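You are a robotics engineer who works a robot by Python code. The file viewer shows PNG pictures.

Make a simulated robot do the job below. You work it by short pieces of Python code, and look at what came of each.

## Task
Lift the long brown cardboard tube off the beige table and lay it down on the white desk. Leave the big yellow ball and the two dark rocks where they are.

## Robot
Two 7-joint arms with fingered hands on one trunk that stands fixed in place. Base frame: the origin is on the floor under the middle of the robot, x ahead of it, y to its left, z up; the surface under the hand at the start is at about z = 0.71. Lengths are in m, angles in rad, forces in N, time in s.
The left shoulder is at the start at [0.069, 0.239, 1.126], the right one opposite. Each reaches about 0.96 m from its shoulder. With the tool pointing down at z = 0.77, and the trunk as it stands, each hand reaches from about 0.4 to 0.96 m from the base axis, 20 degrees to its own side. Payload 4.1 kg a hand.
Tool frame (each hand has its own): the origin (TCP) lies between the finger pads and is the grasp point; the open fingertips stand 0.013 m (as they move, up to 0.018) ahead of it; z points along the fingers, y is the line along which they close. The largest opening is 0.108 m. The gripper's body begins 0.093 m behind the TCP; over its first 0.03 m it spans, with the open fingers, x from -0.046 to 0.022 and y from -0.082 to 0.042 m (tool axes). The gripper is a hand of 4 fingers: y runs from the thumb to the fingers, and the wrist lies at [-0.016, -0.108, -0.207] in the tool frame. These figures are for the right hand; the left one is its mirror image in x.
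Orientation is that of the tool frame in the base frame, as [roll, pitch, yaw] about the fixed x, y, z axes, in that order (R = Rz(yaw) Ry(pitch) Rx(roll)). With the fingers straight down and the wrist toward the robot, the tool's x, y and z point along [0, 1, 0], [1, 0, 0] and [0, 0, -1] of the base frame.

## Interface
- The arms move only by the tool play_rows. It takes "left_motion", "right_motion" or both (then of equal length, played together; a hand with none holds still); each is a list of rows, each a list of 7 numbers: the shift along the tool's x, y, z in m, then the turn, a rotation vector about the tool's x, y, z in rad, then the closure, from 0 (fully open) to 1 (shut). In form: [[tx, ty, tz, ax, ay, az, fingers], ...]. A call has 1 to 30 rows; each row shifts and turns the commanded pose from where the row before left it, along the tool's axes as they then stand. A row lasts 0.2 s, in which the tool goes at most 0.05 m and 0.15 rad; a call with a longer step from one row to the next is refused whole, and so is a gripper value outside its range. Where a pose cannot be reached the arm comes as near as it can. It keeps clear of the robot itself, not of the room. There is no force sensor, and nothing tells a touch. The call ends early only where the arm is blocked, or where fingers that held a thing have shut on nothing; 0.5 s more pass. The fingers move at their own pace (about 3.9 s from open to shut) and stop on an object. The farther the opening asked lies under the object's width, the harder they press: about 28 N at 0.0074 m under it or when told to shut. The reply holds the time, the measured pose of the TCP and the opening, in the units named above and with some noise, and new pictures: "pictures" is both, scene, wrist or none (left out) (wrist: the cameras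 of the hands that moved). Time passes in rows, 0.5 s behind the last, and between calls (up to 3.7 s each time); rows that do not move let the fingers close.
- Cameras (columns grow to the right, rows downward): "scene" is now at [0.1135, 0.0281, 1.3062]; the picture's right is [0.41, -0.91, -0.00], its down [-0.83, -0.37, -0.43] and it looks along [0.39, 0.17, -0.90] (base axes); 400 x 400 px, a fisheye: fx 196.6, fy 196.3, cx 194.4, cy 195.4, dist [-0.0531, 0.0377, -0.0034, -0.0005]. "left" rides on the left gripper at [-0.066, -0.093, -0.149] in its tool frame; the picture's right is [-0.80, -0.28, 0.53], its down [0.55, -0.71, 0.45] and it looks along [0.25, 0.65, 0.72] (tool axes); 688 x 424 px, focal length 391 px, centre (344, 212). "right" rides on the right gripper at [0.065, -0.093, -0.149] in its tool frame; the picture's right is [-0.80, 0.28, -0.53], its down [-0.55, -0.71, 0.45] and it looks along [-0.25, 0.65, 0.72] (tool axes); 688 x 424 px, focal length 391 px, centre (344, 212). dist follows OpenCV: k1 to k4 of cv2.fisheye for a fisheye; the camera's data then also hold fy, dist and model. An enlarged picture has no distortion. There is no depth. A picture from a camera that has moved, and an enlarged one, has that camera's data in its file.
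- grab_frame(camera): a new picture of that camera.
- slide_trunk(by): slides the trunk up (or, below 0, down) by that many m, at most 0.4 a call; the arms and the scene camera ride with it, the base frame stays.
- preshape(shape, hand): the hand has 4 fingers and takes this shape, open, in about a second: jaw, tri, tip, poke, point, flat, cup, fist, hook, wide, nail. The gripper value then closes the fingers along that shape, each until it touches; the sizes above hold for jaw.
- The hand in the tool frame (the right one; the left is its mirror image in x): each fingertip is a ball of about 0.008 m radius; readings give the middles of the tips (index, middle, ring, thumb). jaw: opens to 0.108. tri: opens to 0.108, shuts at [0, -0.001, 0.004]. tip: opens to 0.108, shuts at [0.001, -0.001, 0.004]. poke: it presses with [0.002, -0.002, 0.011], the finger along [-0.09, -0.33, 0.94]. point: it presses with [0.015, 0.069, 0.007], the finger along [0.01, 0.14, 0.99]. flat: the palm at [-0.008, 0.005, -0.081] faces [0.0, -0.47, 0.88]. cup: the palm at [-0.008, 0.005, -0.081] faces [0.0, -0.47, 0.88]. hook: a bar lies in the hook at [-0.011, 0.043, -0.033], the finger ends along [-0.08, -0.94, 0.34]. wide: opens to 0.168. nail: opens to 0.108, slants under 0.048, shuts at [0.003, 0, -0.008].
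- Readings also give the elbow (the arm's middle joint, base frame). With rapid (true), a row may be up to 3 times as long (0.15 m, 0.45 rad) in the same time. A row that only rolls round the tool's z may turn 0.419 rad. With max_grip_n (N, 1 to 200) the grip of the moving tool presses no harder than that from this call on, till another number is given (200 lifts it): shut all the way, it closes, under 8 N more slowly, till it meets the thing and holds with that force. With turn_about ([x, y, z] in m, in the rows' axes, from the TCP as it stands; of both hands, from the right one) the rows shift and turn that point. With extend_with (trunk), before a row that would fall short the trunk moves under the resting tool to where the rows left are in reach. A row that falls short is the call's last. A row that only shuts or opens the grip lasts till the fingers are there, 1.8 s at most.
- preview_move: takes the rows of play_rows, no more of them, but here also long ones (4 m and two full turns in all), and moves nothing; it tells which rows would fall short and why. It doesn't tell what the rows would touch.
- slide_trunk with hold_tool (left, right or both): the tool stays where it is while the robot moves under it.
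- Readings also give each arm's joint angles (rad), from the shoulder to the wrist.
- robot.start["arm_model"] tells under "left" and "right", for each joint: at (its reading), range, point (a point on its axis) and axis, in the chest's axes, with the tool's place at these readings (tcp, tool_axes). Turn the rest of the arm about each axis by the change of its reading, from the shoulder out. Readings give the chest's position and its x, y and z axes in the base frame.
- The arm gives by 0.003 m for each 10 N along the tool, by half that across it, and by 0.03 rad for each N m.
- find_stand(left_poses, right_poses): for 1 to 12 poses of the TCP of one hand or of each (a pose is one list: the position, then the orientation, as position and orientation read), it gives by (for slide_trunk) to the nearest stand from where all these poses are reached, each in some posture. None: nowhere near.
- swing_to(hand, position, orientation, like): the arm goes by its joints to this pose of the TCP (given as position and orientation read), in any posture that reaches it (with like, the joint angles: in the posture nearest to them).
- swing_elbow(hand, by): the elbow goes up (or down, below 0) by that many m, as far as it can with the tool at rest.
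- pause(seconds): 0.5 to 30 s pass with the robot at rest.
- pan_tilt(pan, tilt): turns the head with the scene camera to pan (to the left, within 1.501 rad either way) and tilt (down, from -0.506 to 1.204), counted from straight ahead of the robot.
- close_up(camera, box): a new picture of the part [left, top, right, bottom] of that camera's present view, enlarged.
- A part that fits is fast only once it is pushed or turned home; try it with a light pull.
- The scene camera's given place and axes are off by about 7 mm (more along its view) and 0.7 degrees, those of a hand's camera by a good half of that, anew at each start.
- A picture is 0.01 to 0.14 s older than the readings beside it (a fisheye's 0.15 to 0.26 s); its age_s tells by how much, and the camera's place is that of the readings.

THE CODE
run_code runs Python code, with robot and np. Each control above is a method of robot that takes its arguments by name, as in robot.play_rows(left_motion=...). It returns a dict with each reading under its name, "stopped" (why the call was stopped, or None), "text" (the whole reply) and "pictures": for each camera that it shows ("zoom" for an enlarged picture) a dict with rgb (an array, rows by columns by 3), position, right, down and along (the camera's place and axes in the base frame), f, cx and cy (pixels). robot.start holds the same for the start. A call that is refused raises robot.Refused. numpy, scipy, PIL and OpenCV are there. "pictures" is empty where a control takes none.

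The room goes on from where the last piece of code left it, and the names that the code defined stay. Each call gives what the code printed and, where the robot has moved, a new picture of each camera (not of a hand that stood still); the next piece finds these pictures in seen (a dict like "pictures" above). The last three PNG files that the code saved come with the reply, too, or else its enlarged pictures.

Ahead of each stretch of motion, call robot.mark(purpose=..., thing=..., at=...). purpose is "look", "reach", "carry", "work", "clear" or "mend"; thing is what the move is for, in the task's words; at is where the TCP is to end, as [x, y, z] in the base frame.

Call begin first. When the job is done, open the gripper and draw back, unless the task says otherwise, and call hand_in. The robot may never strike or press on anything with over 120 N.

Request:
begin()

```text
The code runs in /workdir/runs/start0.
t: 0.0
left_position: [0.4732, 0.4604, 1.0083]
left_orientation: [-3.14, 0.002, 1.572]
left_finger_gap: 0.1077
left_shape: jaw
left_fingertips: [[-0.0097, 0.0622, 0.0046], [0.0099, 0.0619, 0.003], [0.0277, 0.0619, -0.0005], [0.0066, -0.06, 0.0018]]
left_joint angles: [-0.058, 1.381, 0.415, 2.388, 1.264, -1.471, 0.714]
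left_elbow: [0.0896, 0.618, 1.0645]
right_position: [0.665, -0.1053, 1.0006]
right_orientation: [-3.139, 0.0, 1.571]
right_finger_gap: 0.1081
right_shape: jaw
right_fingertips: [[0.009, 0.0614, 0.0033], [-0.0095, 0.0617, 0.0046], [-0.0277, 0.0628, 0.0001], [-0.0067, -0.061, 0.0021]]
right_joint angles: [1.178, 0.745, -0.855, 2.014, 0.843, -1.742, 1.255]
right_elbow: [0.4294, -0.4076, 1.0708]
trunk travel left (down, up): [-0.632, 0.308]
chest position: [0.0062, 0.0012, 1.1255]
chest axes: [[1.0, -0.0002, -0.0034], [0.0002, 1.0, -0.0013], [0.0034, 0.0013, 1.0]]
head pan, tilt: [0.421, 1.127]
at 0 s; pictures: scene, right, left
```

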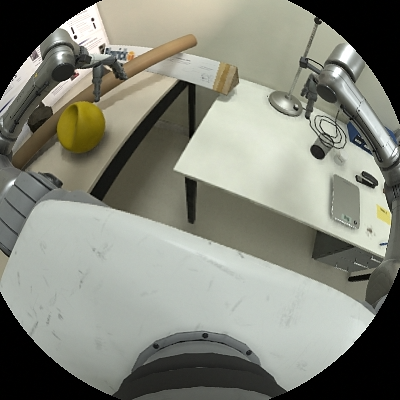

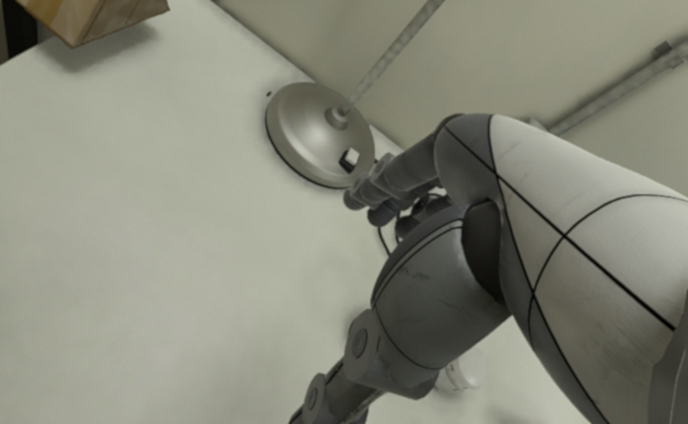

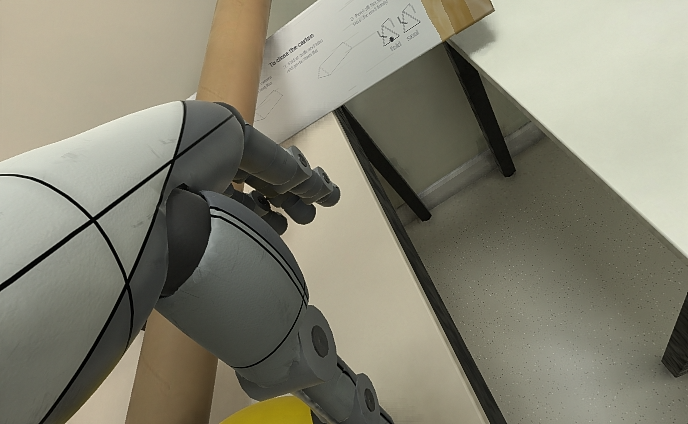

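```python
from PIL import Image
print(robot.start.keys())
print(robot.start['text'])
print({k:(v if k!='rgb' else v.shape) for k,v in robot.start['pictures']['scene'].items()})
print(robot.start['arm_model'])
Image.fromarray(robot.start['pictures']['scene']['rgb']).resize((1200,1200),Image.LANCZOS).save('s0.png')
r=robot.close_up(camera='scene',box=[0,0,220,220])
print(r['text']); z=r['pictures']['zoom']; print({k:(v if k!='rgb' else v.shape) for k,v in z.items()})
Image.fromarray(z['rgb']).save('z1.png')
r=robot.close_up(camera='scene',box=[170,0,400,280])
z=r['pictures']['zoom']
Image.fromarray(z['rgb']).save('z2.png')
```

```text
dict_keys(['stopped', 'text', 't', 'left_position', 'left_orientation', 'left_finger_gap', 'left_shape', 'left_fingertips', 'left_joint angles', 'left_elbow', 'right_position', 'right_orientation', 'right_finger_gap', 'right_shape', 'right_fingertips', 'right_joint angles', 'right_elbow', 'trunk travel left (down, up)', 'chest position', 'chest axes', 'head pan, tilt', 'pictures', 'arm_model'])
t: 0.0
left_position: [0.4732, 0.4604, 1.0083]
left_orientation: [-3.14, 0.002, 1.572]
left_finger_gap: 0.1077
left_shape: jaw
left_fingertips: [[-0.0097, 0.0622, 0.0046], [0.0099, 0.0619, 0.003], [0.0277, 0.0619, -0.0005], [0.0066, -0.06, 0.0018]]
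left_joint angles: [-0.058, 1.381, 0.415, 2.388, 1.264, -1.471, 0.714]
left_elbow: [0.0896, 0.618, 1.0645]
right_position: [0.665, -0.1053, 1.0006]
right_orientation: [-3.139, 0.0, 1.571]
right_finger_gap: 0.1081
right_shape: jaw
right_fingertips: [[0.009, 0.0614, 0.0033], [-0.0095, 0.0617, 0.0046], [-0.0277, 0.0628, 0.0001], [-0.0067, -0.061, 0.0021]]
right_joint angles: [1.178, 0.745, -0.855, 2.014, 0.843, -1.742, 1.255]
right_elbow: [0.4294, -0.4076, 1.0708]
trunk travel left (down, up): [-0.632, 0.308]
chest position: [0.0062, 0.0012, 1.1255]
chest axes: [[1.0, -0.0002, -0.0034], [0.0002, 1.0, -0.0013], [0.0034, 0.0013, 1.0]]
head pan, tilt: [0.421, 1.127]
{'position': array([0.1135, 0.0281, 1.3062]), 'right': array([ 4.08e-01, -9.13e-01, -2.00e-04]), 'down': array([-0.826 , -0.369 , -0.4261]), 'along': array([ 0.389 ,  0.174 , -0.9047]), 'f': 196.6, 'cx': 194.4, 'cy': 195.4, 'fy': 196.3, 'dist': array([-0.0531,  0.0377, -0.0034, -0.0005]), 'model': 'fisheye', 'age_s': 0.167, 'rgb': (400, 400, 3)}
{'left': {'at': [-0.0569, 1.37986, 0.41591, 2.38709, 1.26292, -1.47201, 0.71401], 'range': [[-1.15192, 2.96706], [-0.40143, 2.56563], [-2.56563, 2.56563], [0.03491, 2.51327], [-2.86234, 2.86234], [-2.00713, 2.00713], [-3.00197, 3.00197]], 'point': [[0.0662, 0.1642, 0.0007], [0.065, 0.2377, 0.0009], [0.062, 0.3505, -0.0207], [0.0844, 0.6166, -0.06], [0.1747, 0.5709, -0.0163], [0.3563, 0.4737, 0.0942], [0.3896, 0.4737, 0.0505]], 'axis': [[0.001, -0.9549, -0.2968], [0.9986, 0.0169, -0.0509], [0.0261, -0.9819, 0.1878], [0.3606, -0.1659, -0.9178], [-0.6577, 0.6525, -0.3764], [-0.5211, -0.7549, -0.3983], [-0.6062, -0.0012, 0.7953]], 'slides': [False, False, False, False, False, False, False], 'tcp': [0.4657, 0.4578, -0.1122], 'tool_axes': [[0.0003, 1.0, 0.0017], [1.0, -0.0003, 0.0056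], [0.0056, 0.0017, -1.0]]}, 'right': {'at': [1.17722, 0.74473, -0.85591, 2.01341, 0.84264, -1.74131, 1.25489], 'range': [[-1.15192, 2.96706], [-0.40143, 2.56563], [-2.56563, 2.56563], [0.03491, 2.51327], [-2.86234, 2.86234], [-2.00713, 2.00713], [-3.00197, 3.00197]], 'point': [[0.0662, -0.1672, 0.0003], [0.0862, -0.2368, 0.0131], [0.1821, -0.2957, -0.01], [0.4231, -0.4082, -0.0558], [0.4691, -0.3132, -0.024], [0.5499, -0.1233, 0.0858], [0.5832, -0.1232, 0.042]], 'axis': [[-0.001, -0.9557, 0.2942], [-0.3804, -0.2718, -0.884], [0.8344, -0.513, -0.2014], [0.0259, -0.3285, 0.9441], [0.1402, 0.9363, 0.3219], [0.7561, -0.3112, 0.5758], [0.6063, 0.0014, -0.7953]], 'slides': [False, False, False, False, False, False, False], 'tcp': [0.6592, -0.1068, -0.1205], 'tool_axes': [[-0.0005, 1.0, 0.0014], [1.0, 0.0005, 0.0056], [0.0056, 0.0015, -1.0]]}}
0.86 times; it has an f, cx and cy of its own
{'position': array([0.1135, 0.0281, 1.3062]), 'right': array([ 4.08e-01, -9.13e-01, -2.00e-04]), 'down': array([-0.826 , -0.369 , -0.4261]), 'along': array([ 0.389 ,  0.174 , -0.9047]), 'f': 169.7, 'cx': 363.8, 'cy': 363.8, 'age_s': 0.167, 'rgb': (400, 400, 3)}
at 0 s; pictures: s0.png, z1.png, z2.png
```

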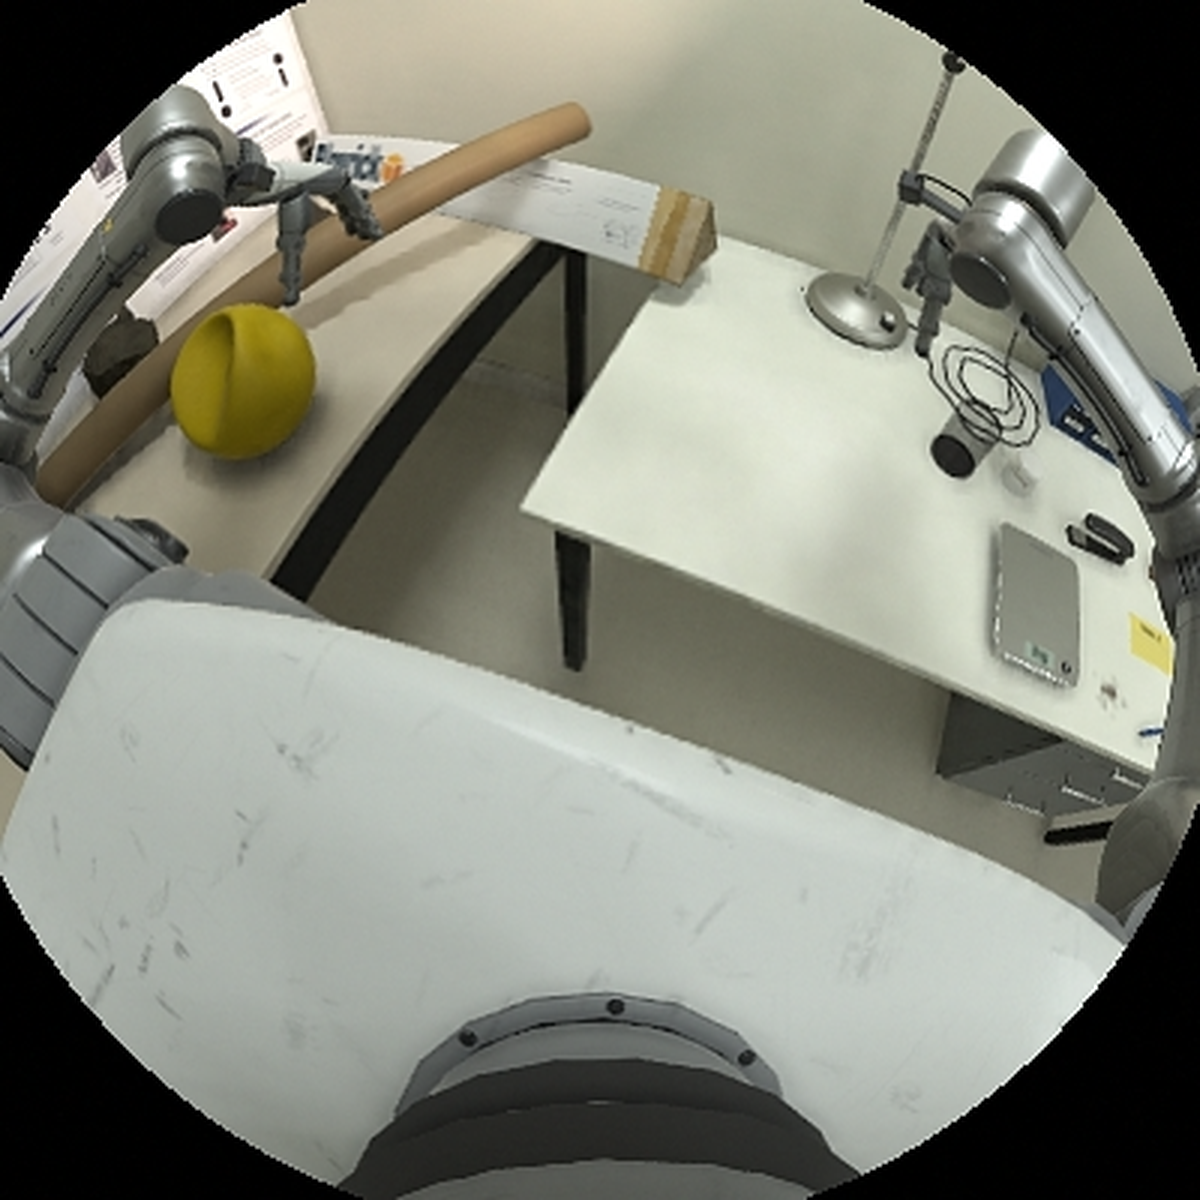

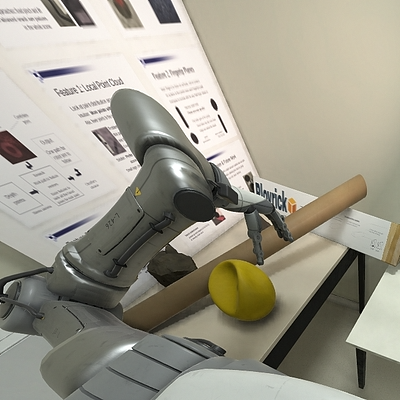

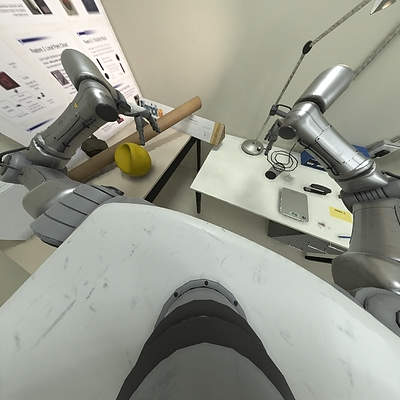

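```python
import cv2
S0=robot.start['pictures']['scene']; L0=robot.start['pictures']['left']; R0=robot.start['pictures']['right']
def save(p,name,s=3):
    im=Image.fromarray(p['rgb']); im.resize((im.width*s,im.height*s),Image.LANCZOS).save(name)
def info(p): return {k:(v if k!='rgb' else v.shape) for k,v in p.items()}
zs=[]
for i,b in enumerate([[130,15,250,135],[0,80,120,200],[60,30,160,130]]):
    z=robot.close_up(camera='scene',box=b)['pictures']['zoom']; zs.append(z); print(info(z))
Z0=zs
robot.mark(purpose='look',thing='long brown cardboard tube',at=[0.4732,0.4604,1.0083])
r=robot.pan_tilt(pan=1.1,tilt=0.75)
print(r['text']); S1=r['pictures']['scene']; print(info(S1)); save(S1,'s1.png')
save(zs[0],'z1.png',2); save(zs[1],'z2.png',2)
```

```text
{'position': array([0.1135, 0.0281, 1.3062]), 'right': array([ 4.08e-01, -9.13e-01, -2.00e-04]), 'down': array([-0.826 , -0.369 , -0.4261]), 'along': array([ 0.389 ,  0.174 , -0.9047]), 'f': 353.6, 'cx': 213.7, 'cy': 512.9, 'age_s': 0.167, 'rgb': (400, 400, 3)}
{'position': array([0.1135, 0.0281, 1.3062]), 'right': array([ 4.08e-01, -9.13e-01, -2.00e-04]), 'down': array([-0.826 , -0.369 , -0.4261]), 'along': array([ 0.389 ,  0.174 , -0.9047]), 'f': 183.3, 'cx': 392.9, 'cy': 392.9, 'age_s': 0.167, 'rgb': (400, 400, 3)}
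{'position': array([0.1135, 0.0281, 1.3062]), 'right': array([ 4.08e-01, -9.13e-01, -2.00e-04]), 'down': array([-0.826 , -0.369 , -0.4261]), 'along': array([ 0.389 ,  0.174 , -0.9047]), 'f': 338.0, 'cx': 441.6, 'cy': 518.9, 'age_s': 0.167, 'rgb': (400, 400, 3)}
t: 1.4
left_position: [0.4712, 0.4595, 1.008]
left_orientation: [-3.14, 0.002, 1.572]
left_finger_gap: 0.1077
left_shape: jaw
left_fingertips: [[-0.0097, 0.0622, 0.0046], [0.0099, 0.0619, 0.003], [0.0277, 0.0619, -0.0005], [0.0066, -0.06, 0.0018]]
left_joint angles: [-0.058, 1.379, 0.417, 2.388, 1.264, -1.473, 0.714]
left_elbow: [0.0896, 0.618, 1.0645]
right_position: [0.665, -0.1053, 1.0008]
right_orientation: [-3.139, 0.0, 1.571]
right_finger_gap: 0.1081
right_shape: jaw
right_fingertips: [[0.009, 0.0614, 0.0033], [-0.0095, 0.0617, 0.0046], [-0.0277, 0.0628, 0.0001], [-0.0067, -0.061, 0.0021]]
right_joint angles: [1.178, 0.745, -0.855, 2.012, 0.845, -1.742, 1.255]
right_elbow: [0.4294, -0.4076, 1.0708]
trunk travel left (down, up): [-0.632, 0.308]
chest position: [0.0062, 0.0012, 1.1255]
chest axes: [[1.0, 0.0, -0.0034], [0.0, 1.0, -0.0014], [0.0034, 0.0014, 1.0]]
head pan, tilt: [1.101, 0.75]
{'position': array([0.0948, 0.081 , 1.3355]), 'right': array([ 0.8915, -0.4529, -0.0024]), 'down': array([-0.3111, -0.6085, -0.73  ]), 'along': array([ 0.3292,  0.6516, -0.6834]), 'f': 196.6, 'cx': 194.4, 'cy': 195.4, 'fy': 196.3, 'dist': array([-0.0531,  0.0377, -0.0034, -0.0005]), 'model': 'fisheye', 'age_s': 0.157, 'rgb': (400, 400, 3)}
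at 1 s; pictures: scene, s1.png, z1.png, z2.png
```

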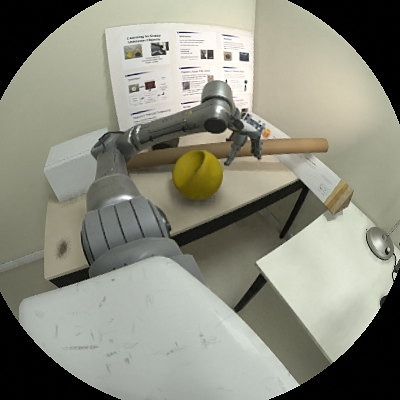

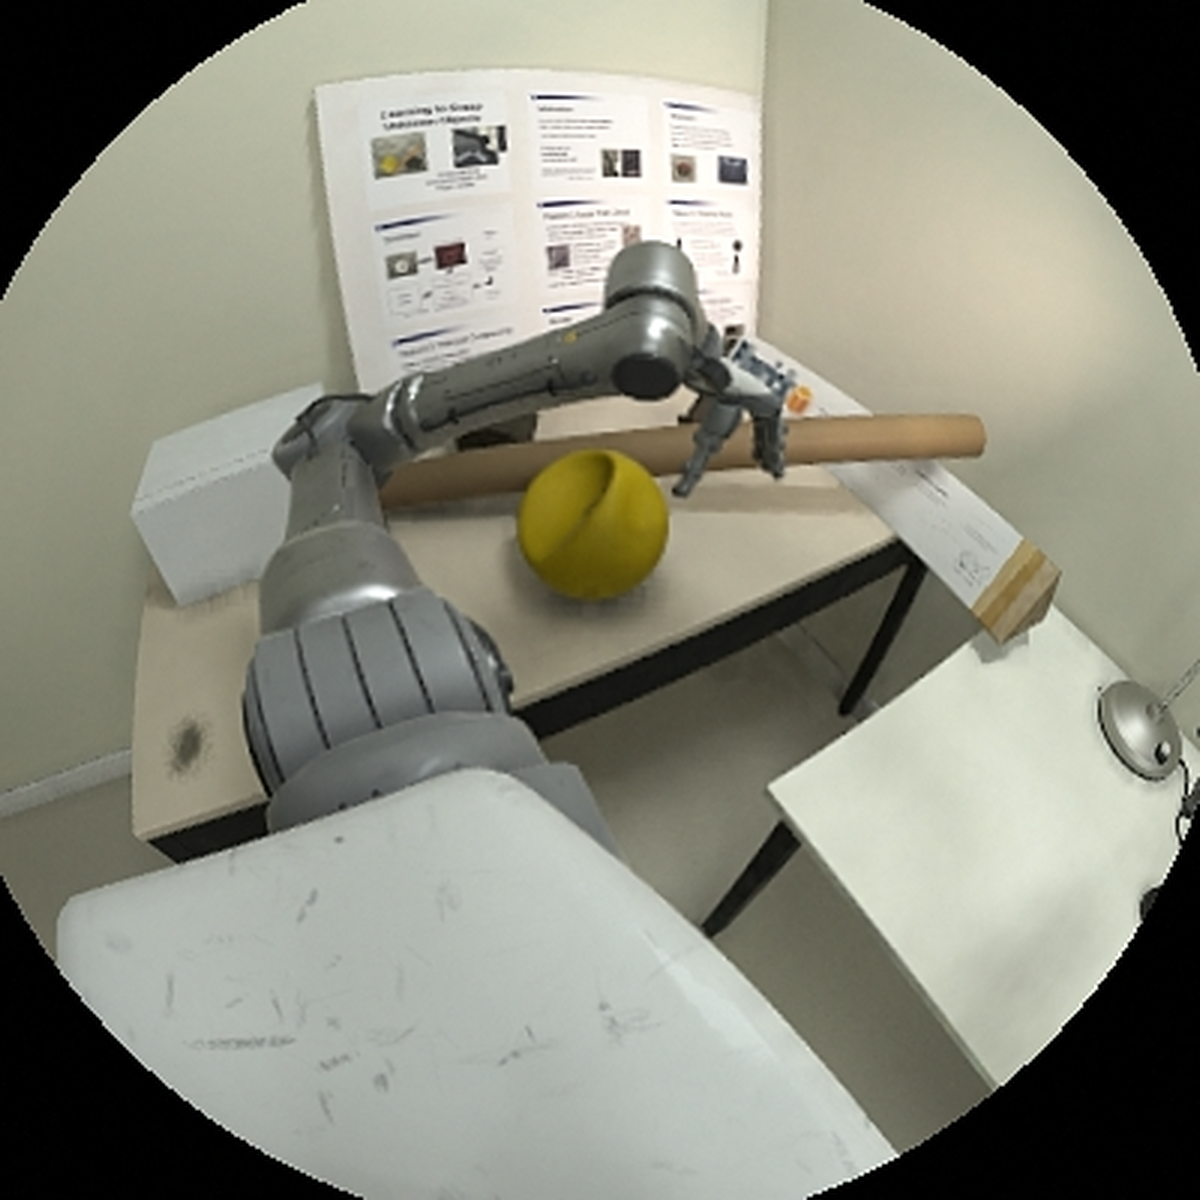

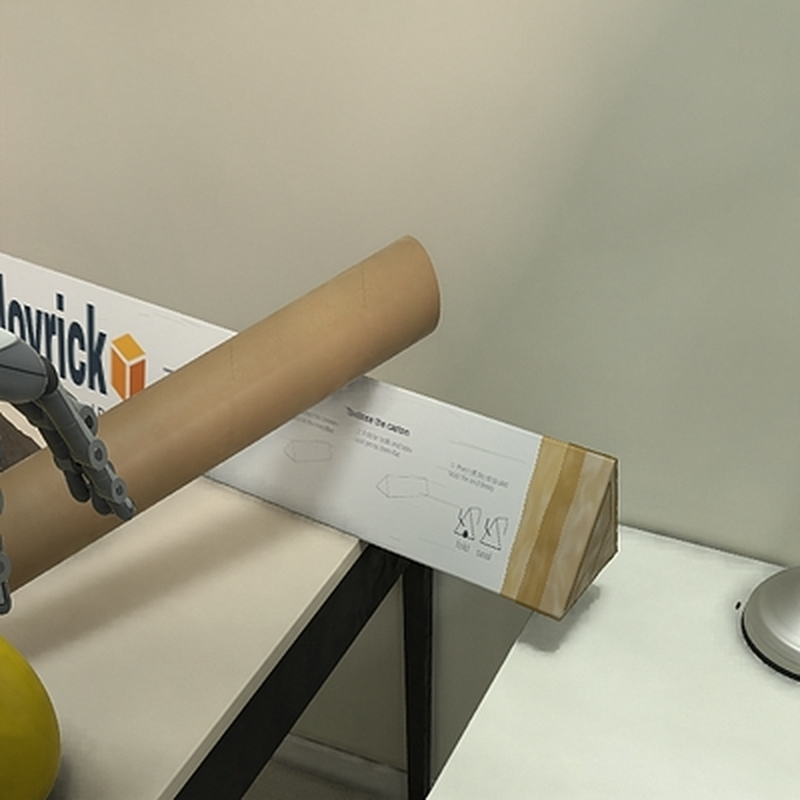

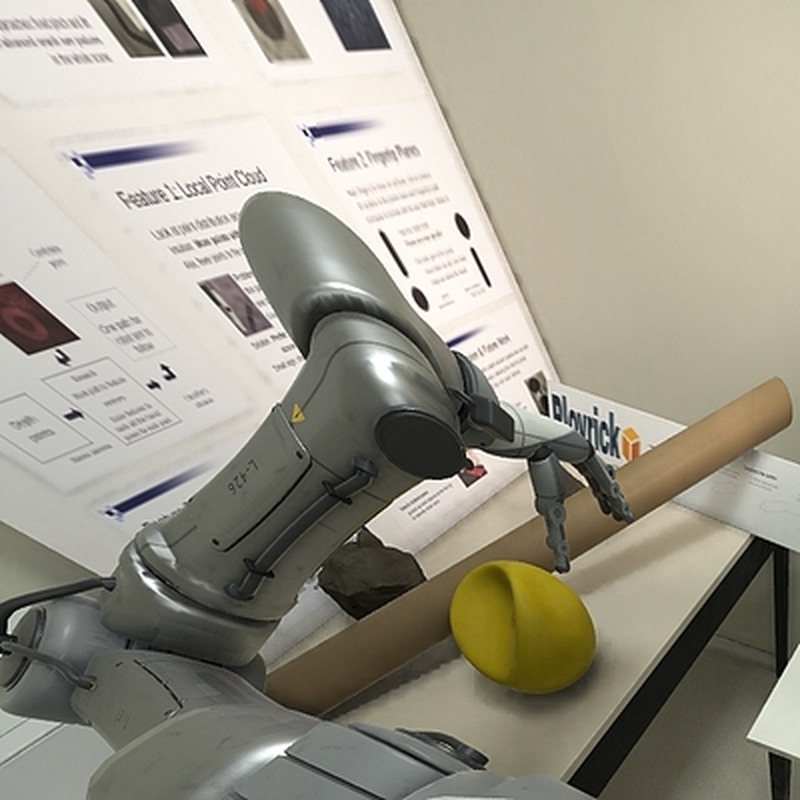

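```python
Z1=[]
for i,b in enumerate([[110,120,190,200],[180,110,260,190],[255,110,335,190],[40,110,150,220],[120,180,200,260],[280,150,380,250]]):
    z=robot.close_up(camera='scene',box=b)['pictures']['zoom']; Z1.append(z); print(z['f'],z['cx'],z['cy'])
def mosaic(ps,name,s=2,cols=2):
    ims=[cv2.resize(p['rgb'],None,fx=s,fy=s,interpolation=cv2.INTER_CUBIC) for p in ps]
    while len(ims)%cols: ims.append(np.zeros_like(ims[0]))
    Image.fromarray(np.vstack([np.hstack(ims[i:i+cols]) for i in range(0,len(ims),cols)])).save(name)
mosaic(Z1[:2],'a.png');mosaic(Z1[2:4],'b.png');mosaic(Z1[4:],'c.png')
```

```text
850.2 418.6 376.4
860.1 71.3 423.4
605.4 -194.1 389.1
440.5 501.9 302.2
890.9 373.6 74.4
386.3 -181.7 184.2
at 1 s; pictures: a.png, b.png, c.png
```

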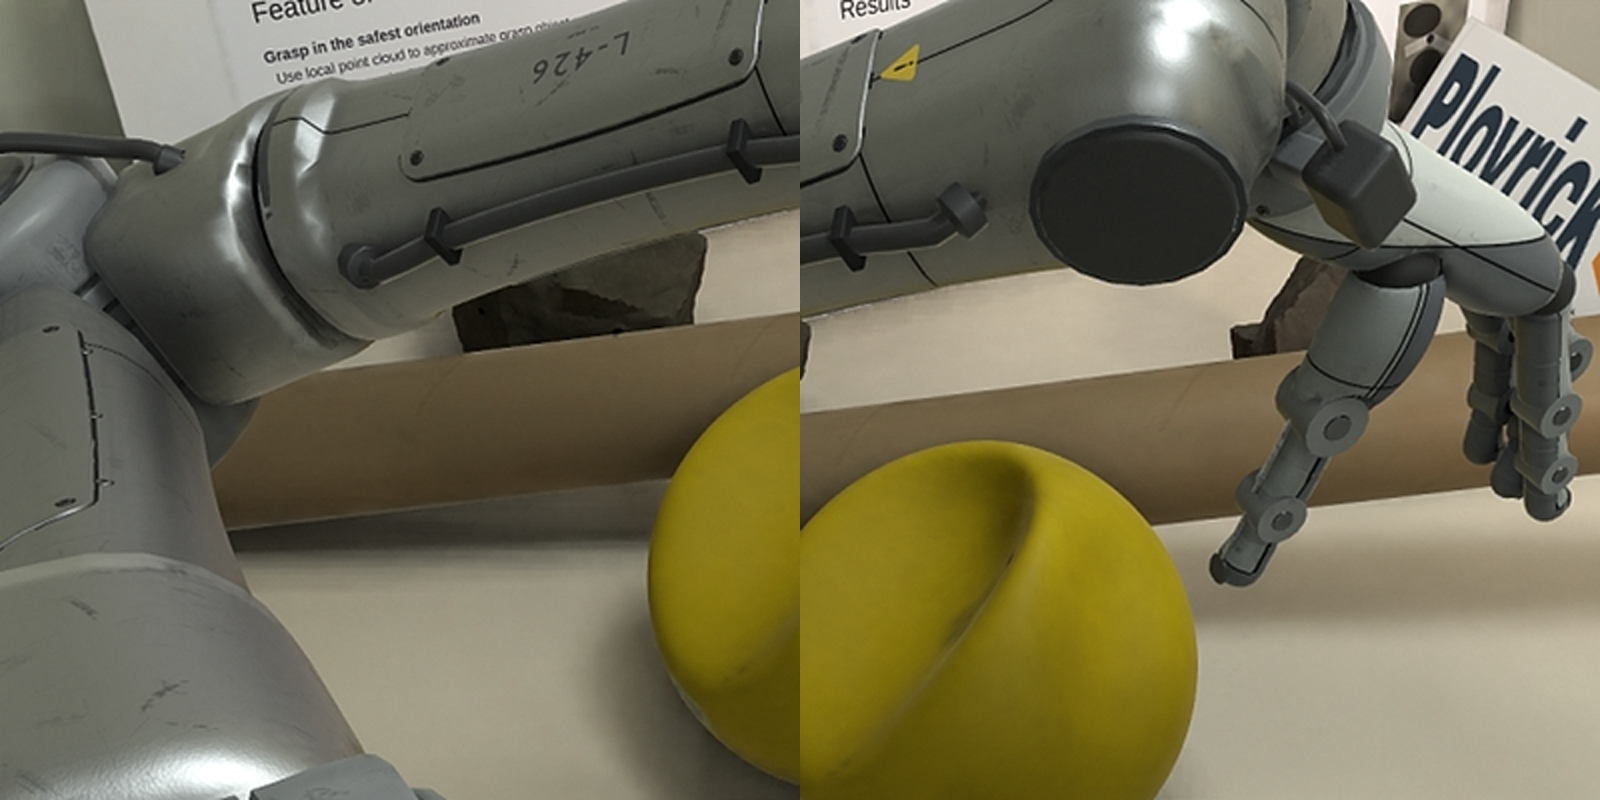

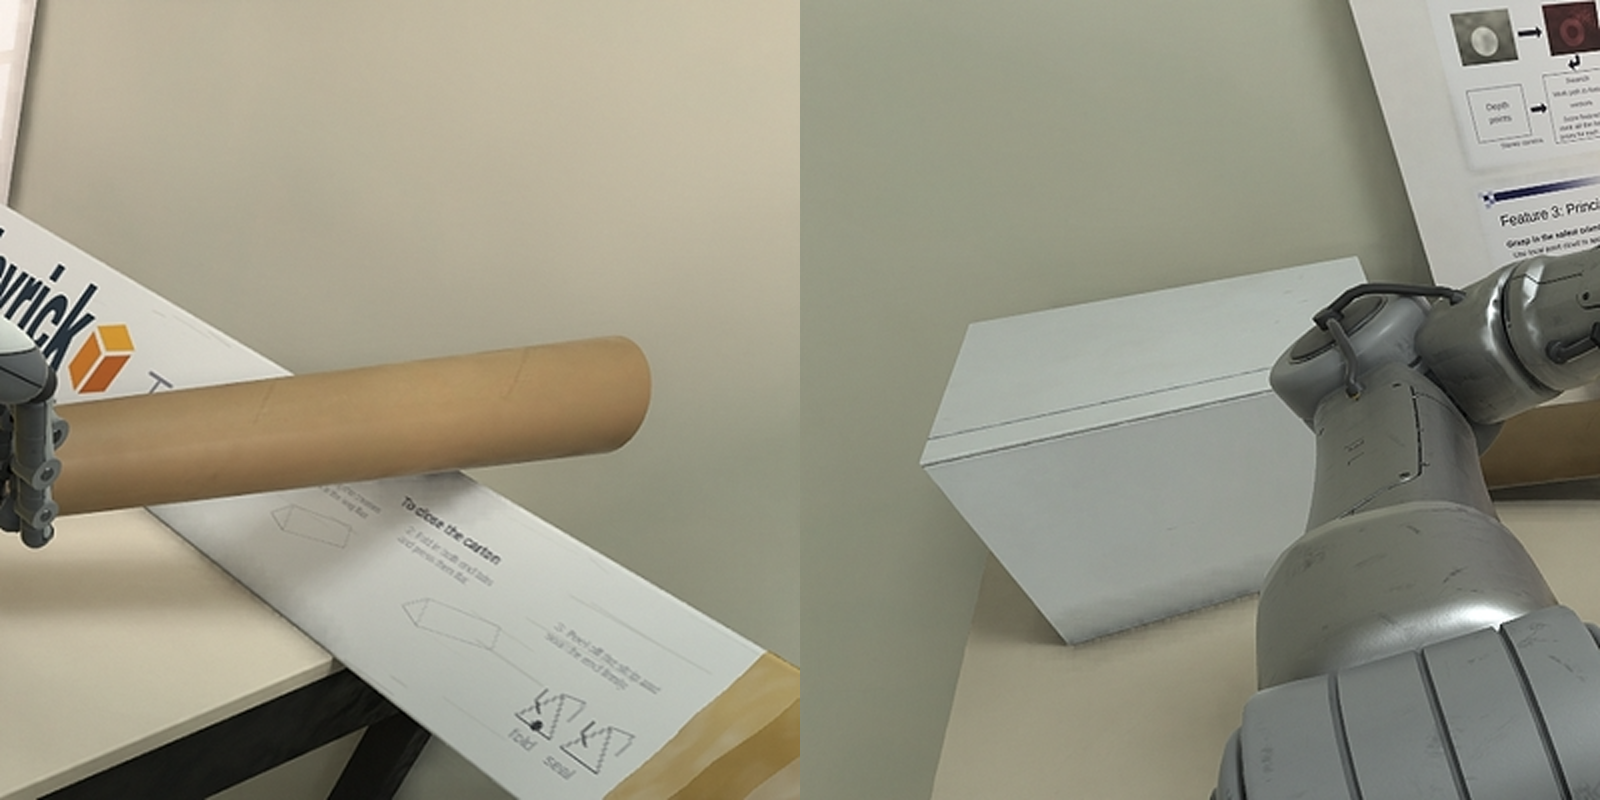

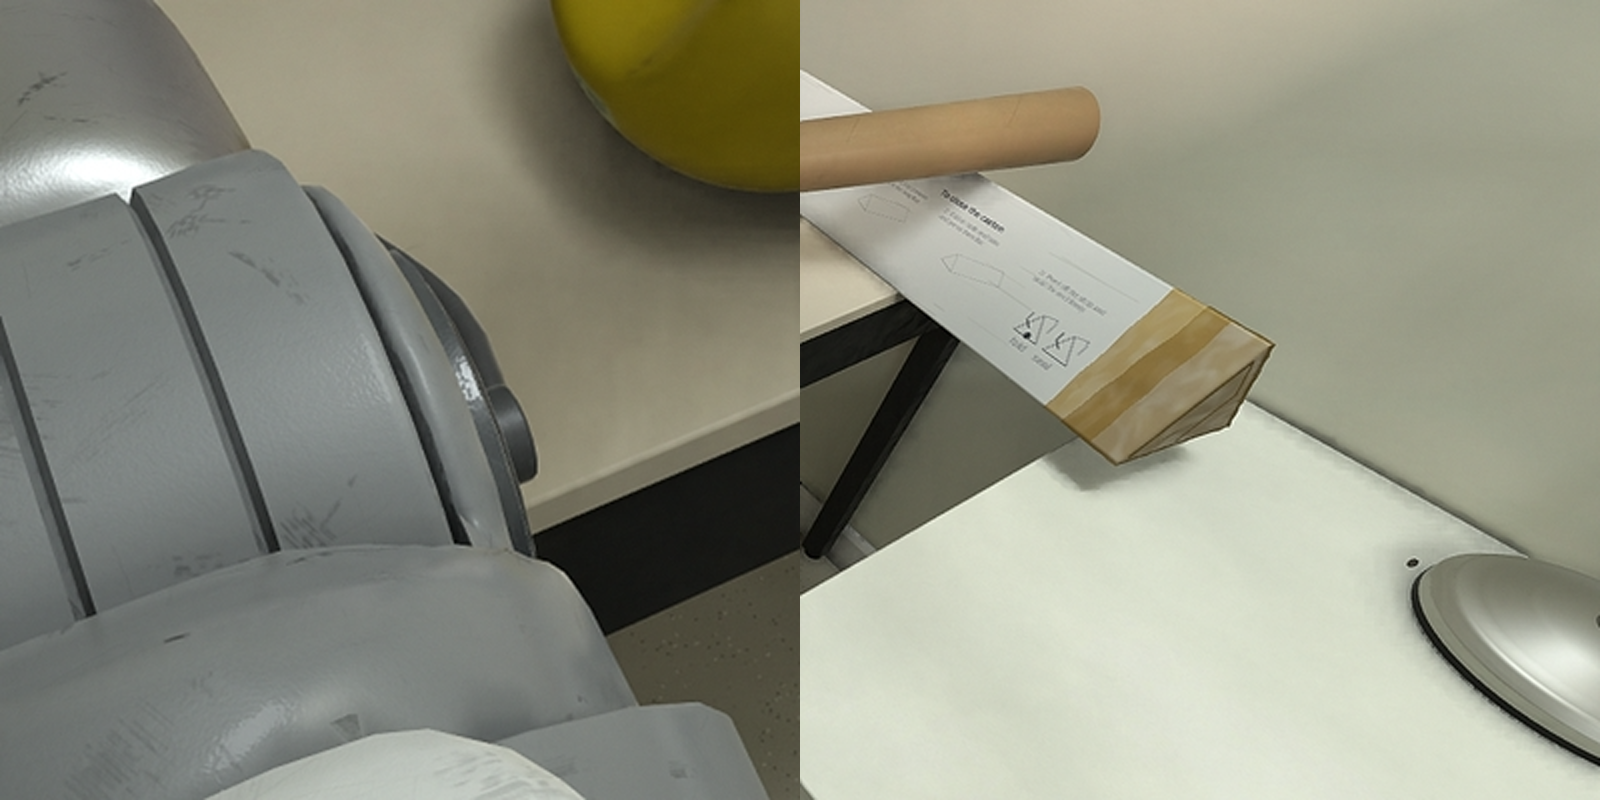

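```python
robot.mark(purpose='look',thing='white desk',at=[0.4732,0.4604,1.0083])
r=robot.pan_tilt(pan=-0.35,tilt=0.65)
S2=r['pictures']['scene']; print(info(S2)); save(S2,'s2.png')
Z2=[]
for i,b in enumerate([[40,130,170,260],[130,150,250,270],[210,170,330,290],[120,20,280,180]]):
    z=robot.close_up(camera='scene',box=b)['pictures']['zoom']; Z2.append(z); print(z['f'],z['cx'],z['cy'])
mosaic(Z2[:2],'a.png');mosaic(Z2[2:4],'b.png')
```

```text
{'position': array([ 0.1422, -0.0303,  1.3447]), 'right': array([-0.3431, -0.9393,  0.0024]), 'down': array([-0.5708,  0.2065, -0.7947]), 'along': array([ 0.746, -0.274, -0.607]), 'f': 196.6, 'cx': 194.4, 'cy': 195.4, 'fy': 196.3, 'dist': array([-0.0531,  0.0377, -0.0034, -0.0005]), 'model': 'fisheye', 'age_s': 0.17, 'rgb': (400, 400, 3)}
413.4 451.3 201.2
594.5 215.8 148.0
459.8 -36.9 84.1
293.4 183.9 422.8
at 3 s; pictures: scene, s2.png, a.png, b.png
```

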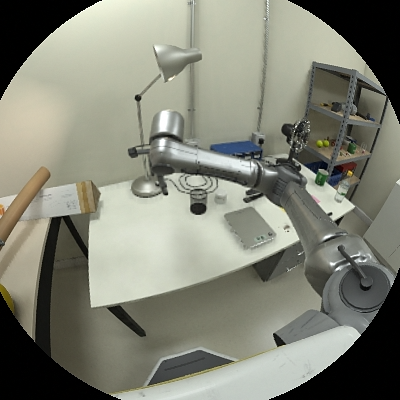

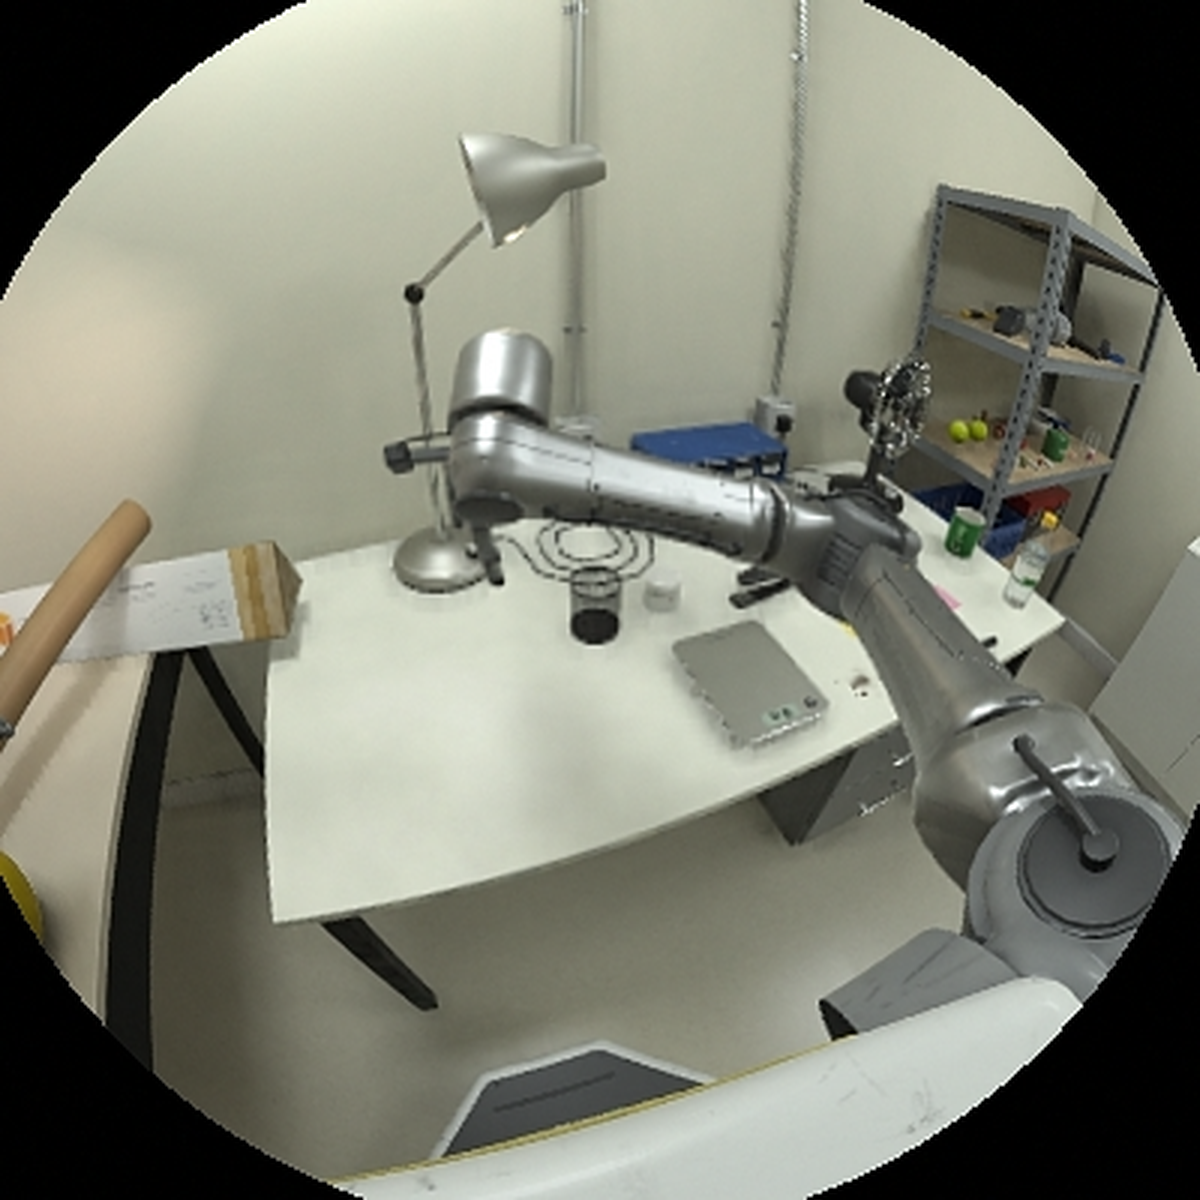

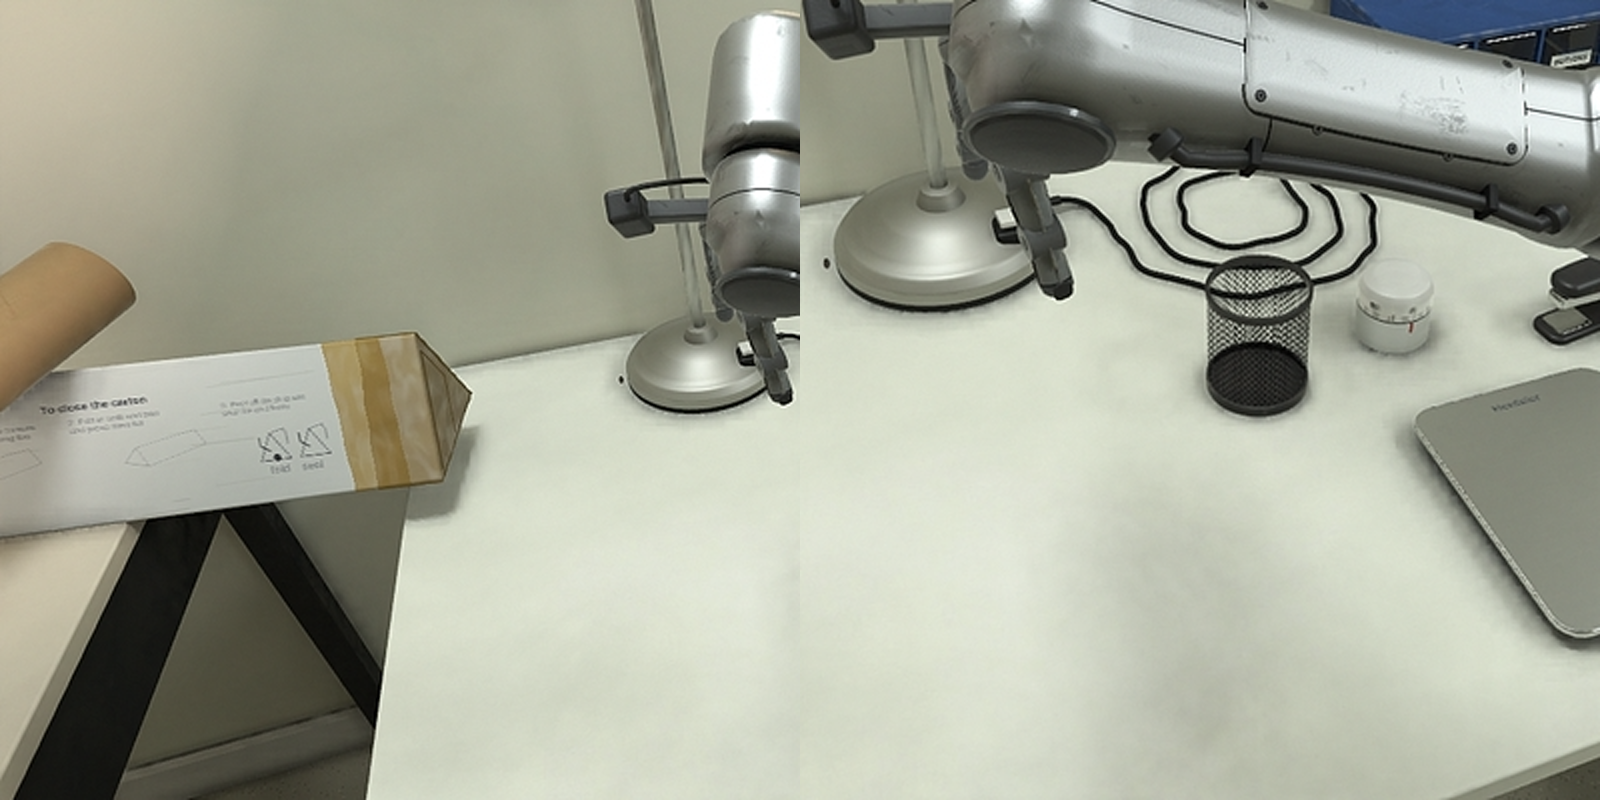

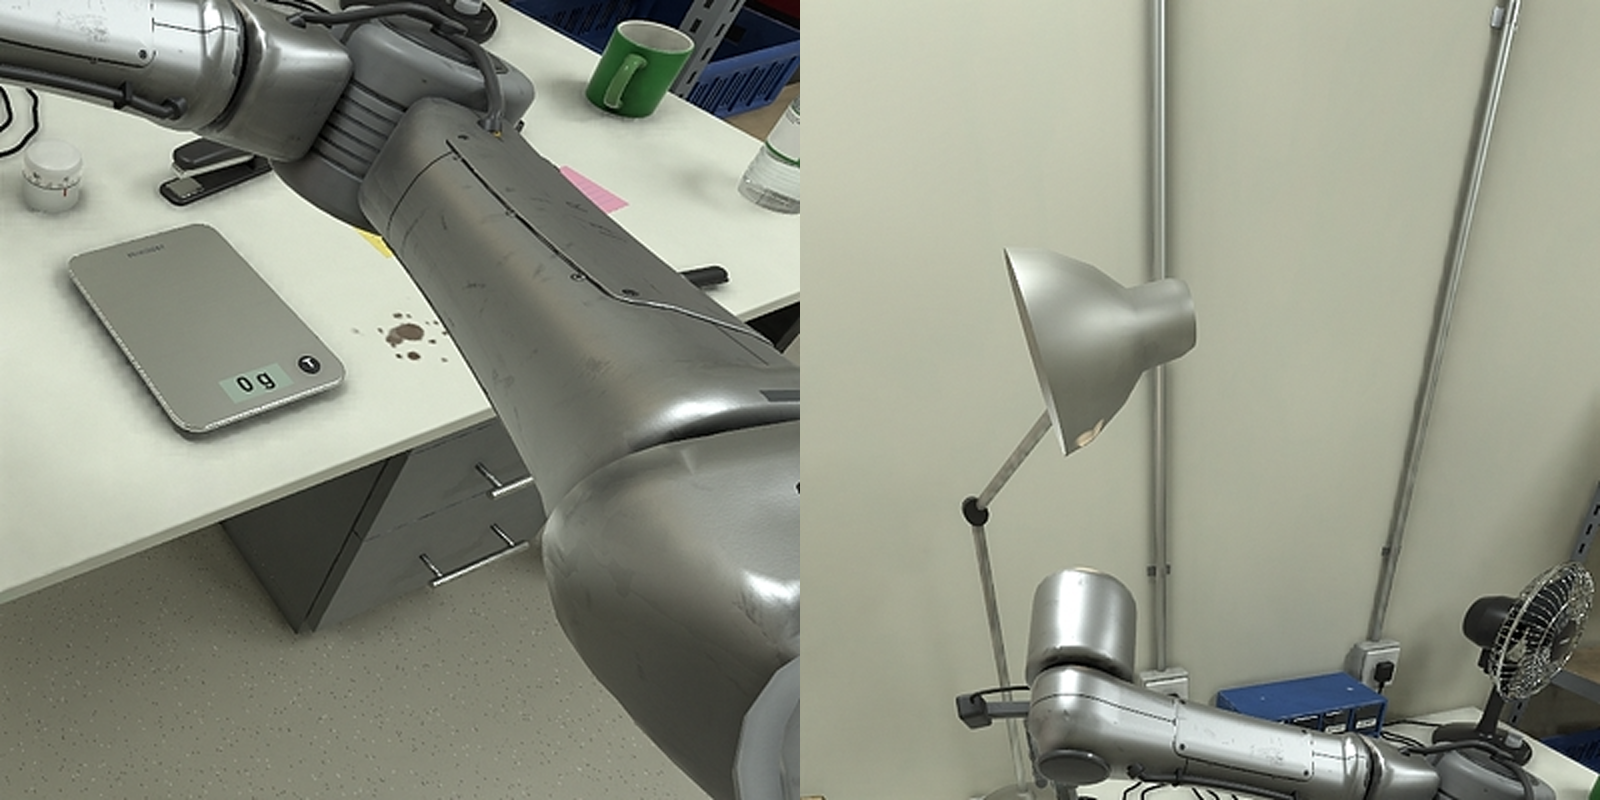

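```python
from scipy.spatial.transform import Rotation as Rot
from scipy.optimize import least_squares
np.set_printoptions(precision=4,suppress=True)
def axes(p): return np.array([p['right'],p['down'],p['along']],float)
def ray(p,u,v):
    if p.get('model')=='fisheye':
        K=np.array([[p['f'],0,p['cx']],[0,p['fy'],p['cy']],[0,0,1]])
        x=(u-p['cx'])/p['f']; y=(v-p['cy'])/p['fy']; rd=np.hypot(x,y); th=rd; k=p['dist']
        for _ in range(30):
            th=th-(th*(1+k[0]*th**2+k[1]*th**4+k[2]*th**6+k[3]*th**8)-rd)/(1+3*k[0]*th**2+5*k[1]*th**4+7*k[2]*th**6+9*k[3]*th**8)
        d=np.array([np.sin(th)*x/rd,np.sin(th)*y/rd,np.cos(th)])
    else:
        d=np.array([(u-p['cx'])/p['f'],(v-p['cy'])/p['f'],1.])
    d=axes(p).T@d
    return np.array(p['position'],float),d/np.linalg.norm(d)
def proj(p,X):
    X=np.asarray(X,float); c=(X-np.array(p['position']))@axes(p).T
    if p.get('model')=='fisheye':
        r=np.hypot(c[...,0],c[...,1])+1e-12; th=np.arctan2(r,c[...,2]); k=p['dist']
        rd=th*(1+k[0]*th**2+k[1]*th**4+k[2]*th**6+k[3]*th**8)
        return np.stack([p['cx']+p['f']*rd*c[...,0]/r,p['cy']+p['fy']*rd*c[...,1]/r],-1)
    z=np.where(c[...,2]>1e-3,c[...,2],1e-6)
    return np.stack([p['cx']+p['f']*c[...,0]/z,p['cy']+p['f']*c[...,1]/z],-1)
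def onz(p,u,v,z):
    o,d=ray(p,u,v); return o+d*(z-o[2])/d[2]
def tri(obs):
    A=np.zeros((3,3));b=np.zeros(3);rs=[ray(*o) for o in obs]
    for o,d in rs:
        M=np.eye(3)-np.outer(d,d);A+=M;b+=M@o
    X=np.linalg.solve(A,b)
    return X,[round(float(np.linalg.norm(np.cross(X-o,d))),4) for o,d in rs]
def h(u,s=2): return (u+.5)/s-.5
# carton near bottom corner at taped end
print('carton corner',tri([(Z0[0],h(560),h(619)),(Z1[5],h(316),h(464)),(Z2[0],h(443),h(482)),(R0,73,47),(L0,494,10)]))
print('table edge/carton',tri([(Z0[0],h(361),h(540)),(Z1[2],h(333),h(657)),(Z2[0],h(131),h(520)),(L0,332,112)]))
print('fold dot',tri([(Z0[0],h(465),h(535)),(Z1[2],h(537),h(726)),(Z2[0],h(280),h(457)),(L0,391,39)]))
print('dot by lamp',tri([(Z0[0],h(738),h(605)),(Z1[5],h(612),h(563)),(Z2[0],h(621),h(380)),(R0,269,94)]))
print('carton far corner',tri([(Z0[0],h(617),h(552)),(Z1[5],h(431),h(426)),(Z2[0],h(471),h(394)),(R0,169,10)]))
def ortho(p,z,x0=-0.5,x1=1.3,y0=-0.9,y1=1.2,res=0.002):
    xs=np.arange(x1,x0,-res); ys=np.arange(y1,y0,-res)
    X,Y=np.meshgrid(xs,ys,indexing='ij'); uv=proj(p,np.stack([X,Y,np.full_like(X,z)],-1)).astype(np.float32)
    im=cv2.remap(p['rgb'],uv[...,0],uv[...,1],cv2.INTER_CUBIC)
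    for x in np.arange(np.ceil(x0*10)/10,x1,0.1):
        r_=int(round((x1-x)/res)); cv2.line(im,(0,r_),(im.shape[1],r_),(0,120,255),1); cv2.putText(im,'%.1f'%x,(2,r_-2),0,0.45,(255,0,0),1)
    for y in np.arange(np.ceil(y0*10)/10,y1,0.1):
        c=int(round((y1-y)/res)); cv2.line(im,(c,0),(c,im.shape[0]),(0,120,255),1); cv2.putText(im,'%.1f'%y,(c+2,12),0,0.45,(255,0,0),1)
    return im
Image.fromarray(ortho(S1,0.71)).save('a.png');Image.fromarray(ortho(S2,0.69)).save('b.png')
save(L0,'c.png',2)
```

```text
carton corner (array([0.8997, 0.2036, 0.7565]), [0.0049, 0.0112, 0.0032, 0.0077, 0.0064])
table edge/carton (array([0.9313, 0.485 , 0.7649]), [0.0029, 0.0108, 0.0076, 0.0053])
fold dot (array([0.9293, 0.3427, 0.8055]), [0.0036, 0.0087, 0.0081, 0.0049])
dot by lamp (array([1.1505, 0.0187, 0.6674]), [0.0035, 0.0065, 0.0049, 0.01])
carton far corner (array([1.0945, 0.1927, 0.7283]), [0.0011, 0.0043, 0.0041, 0.0054])
at 3 s; pictures: a.png, b.png, c.png
```

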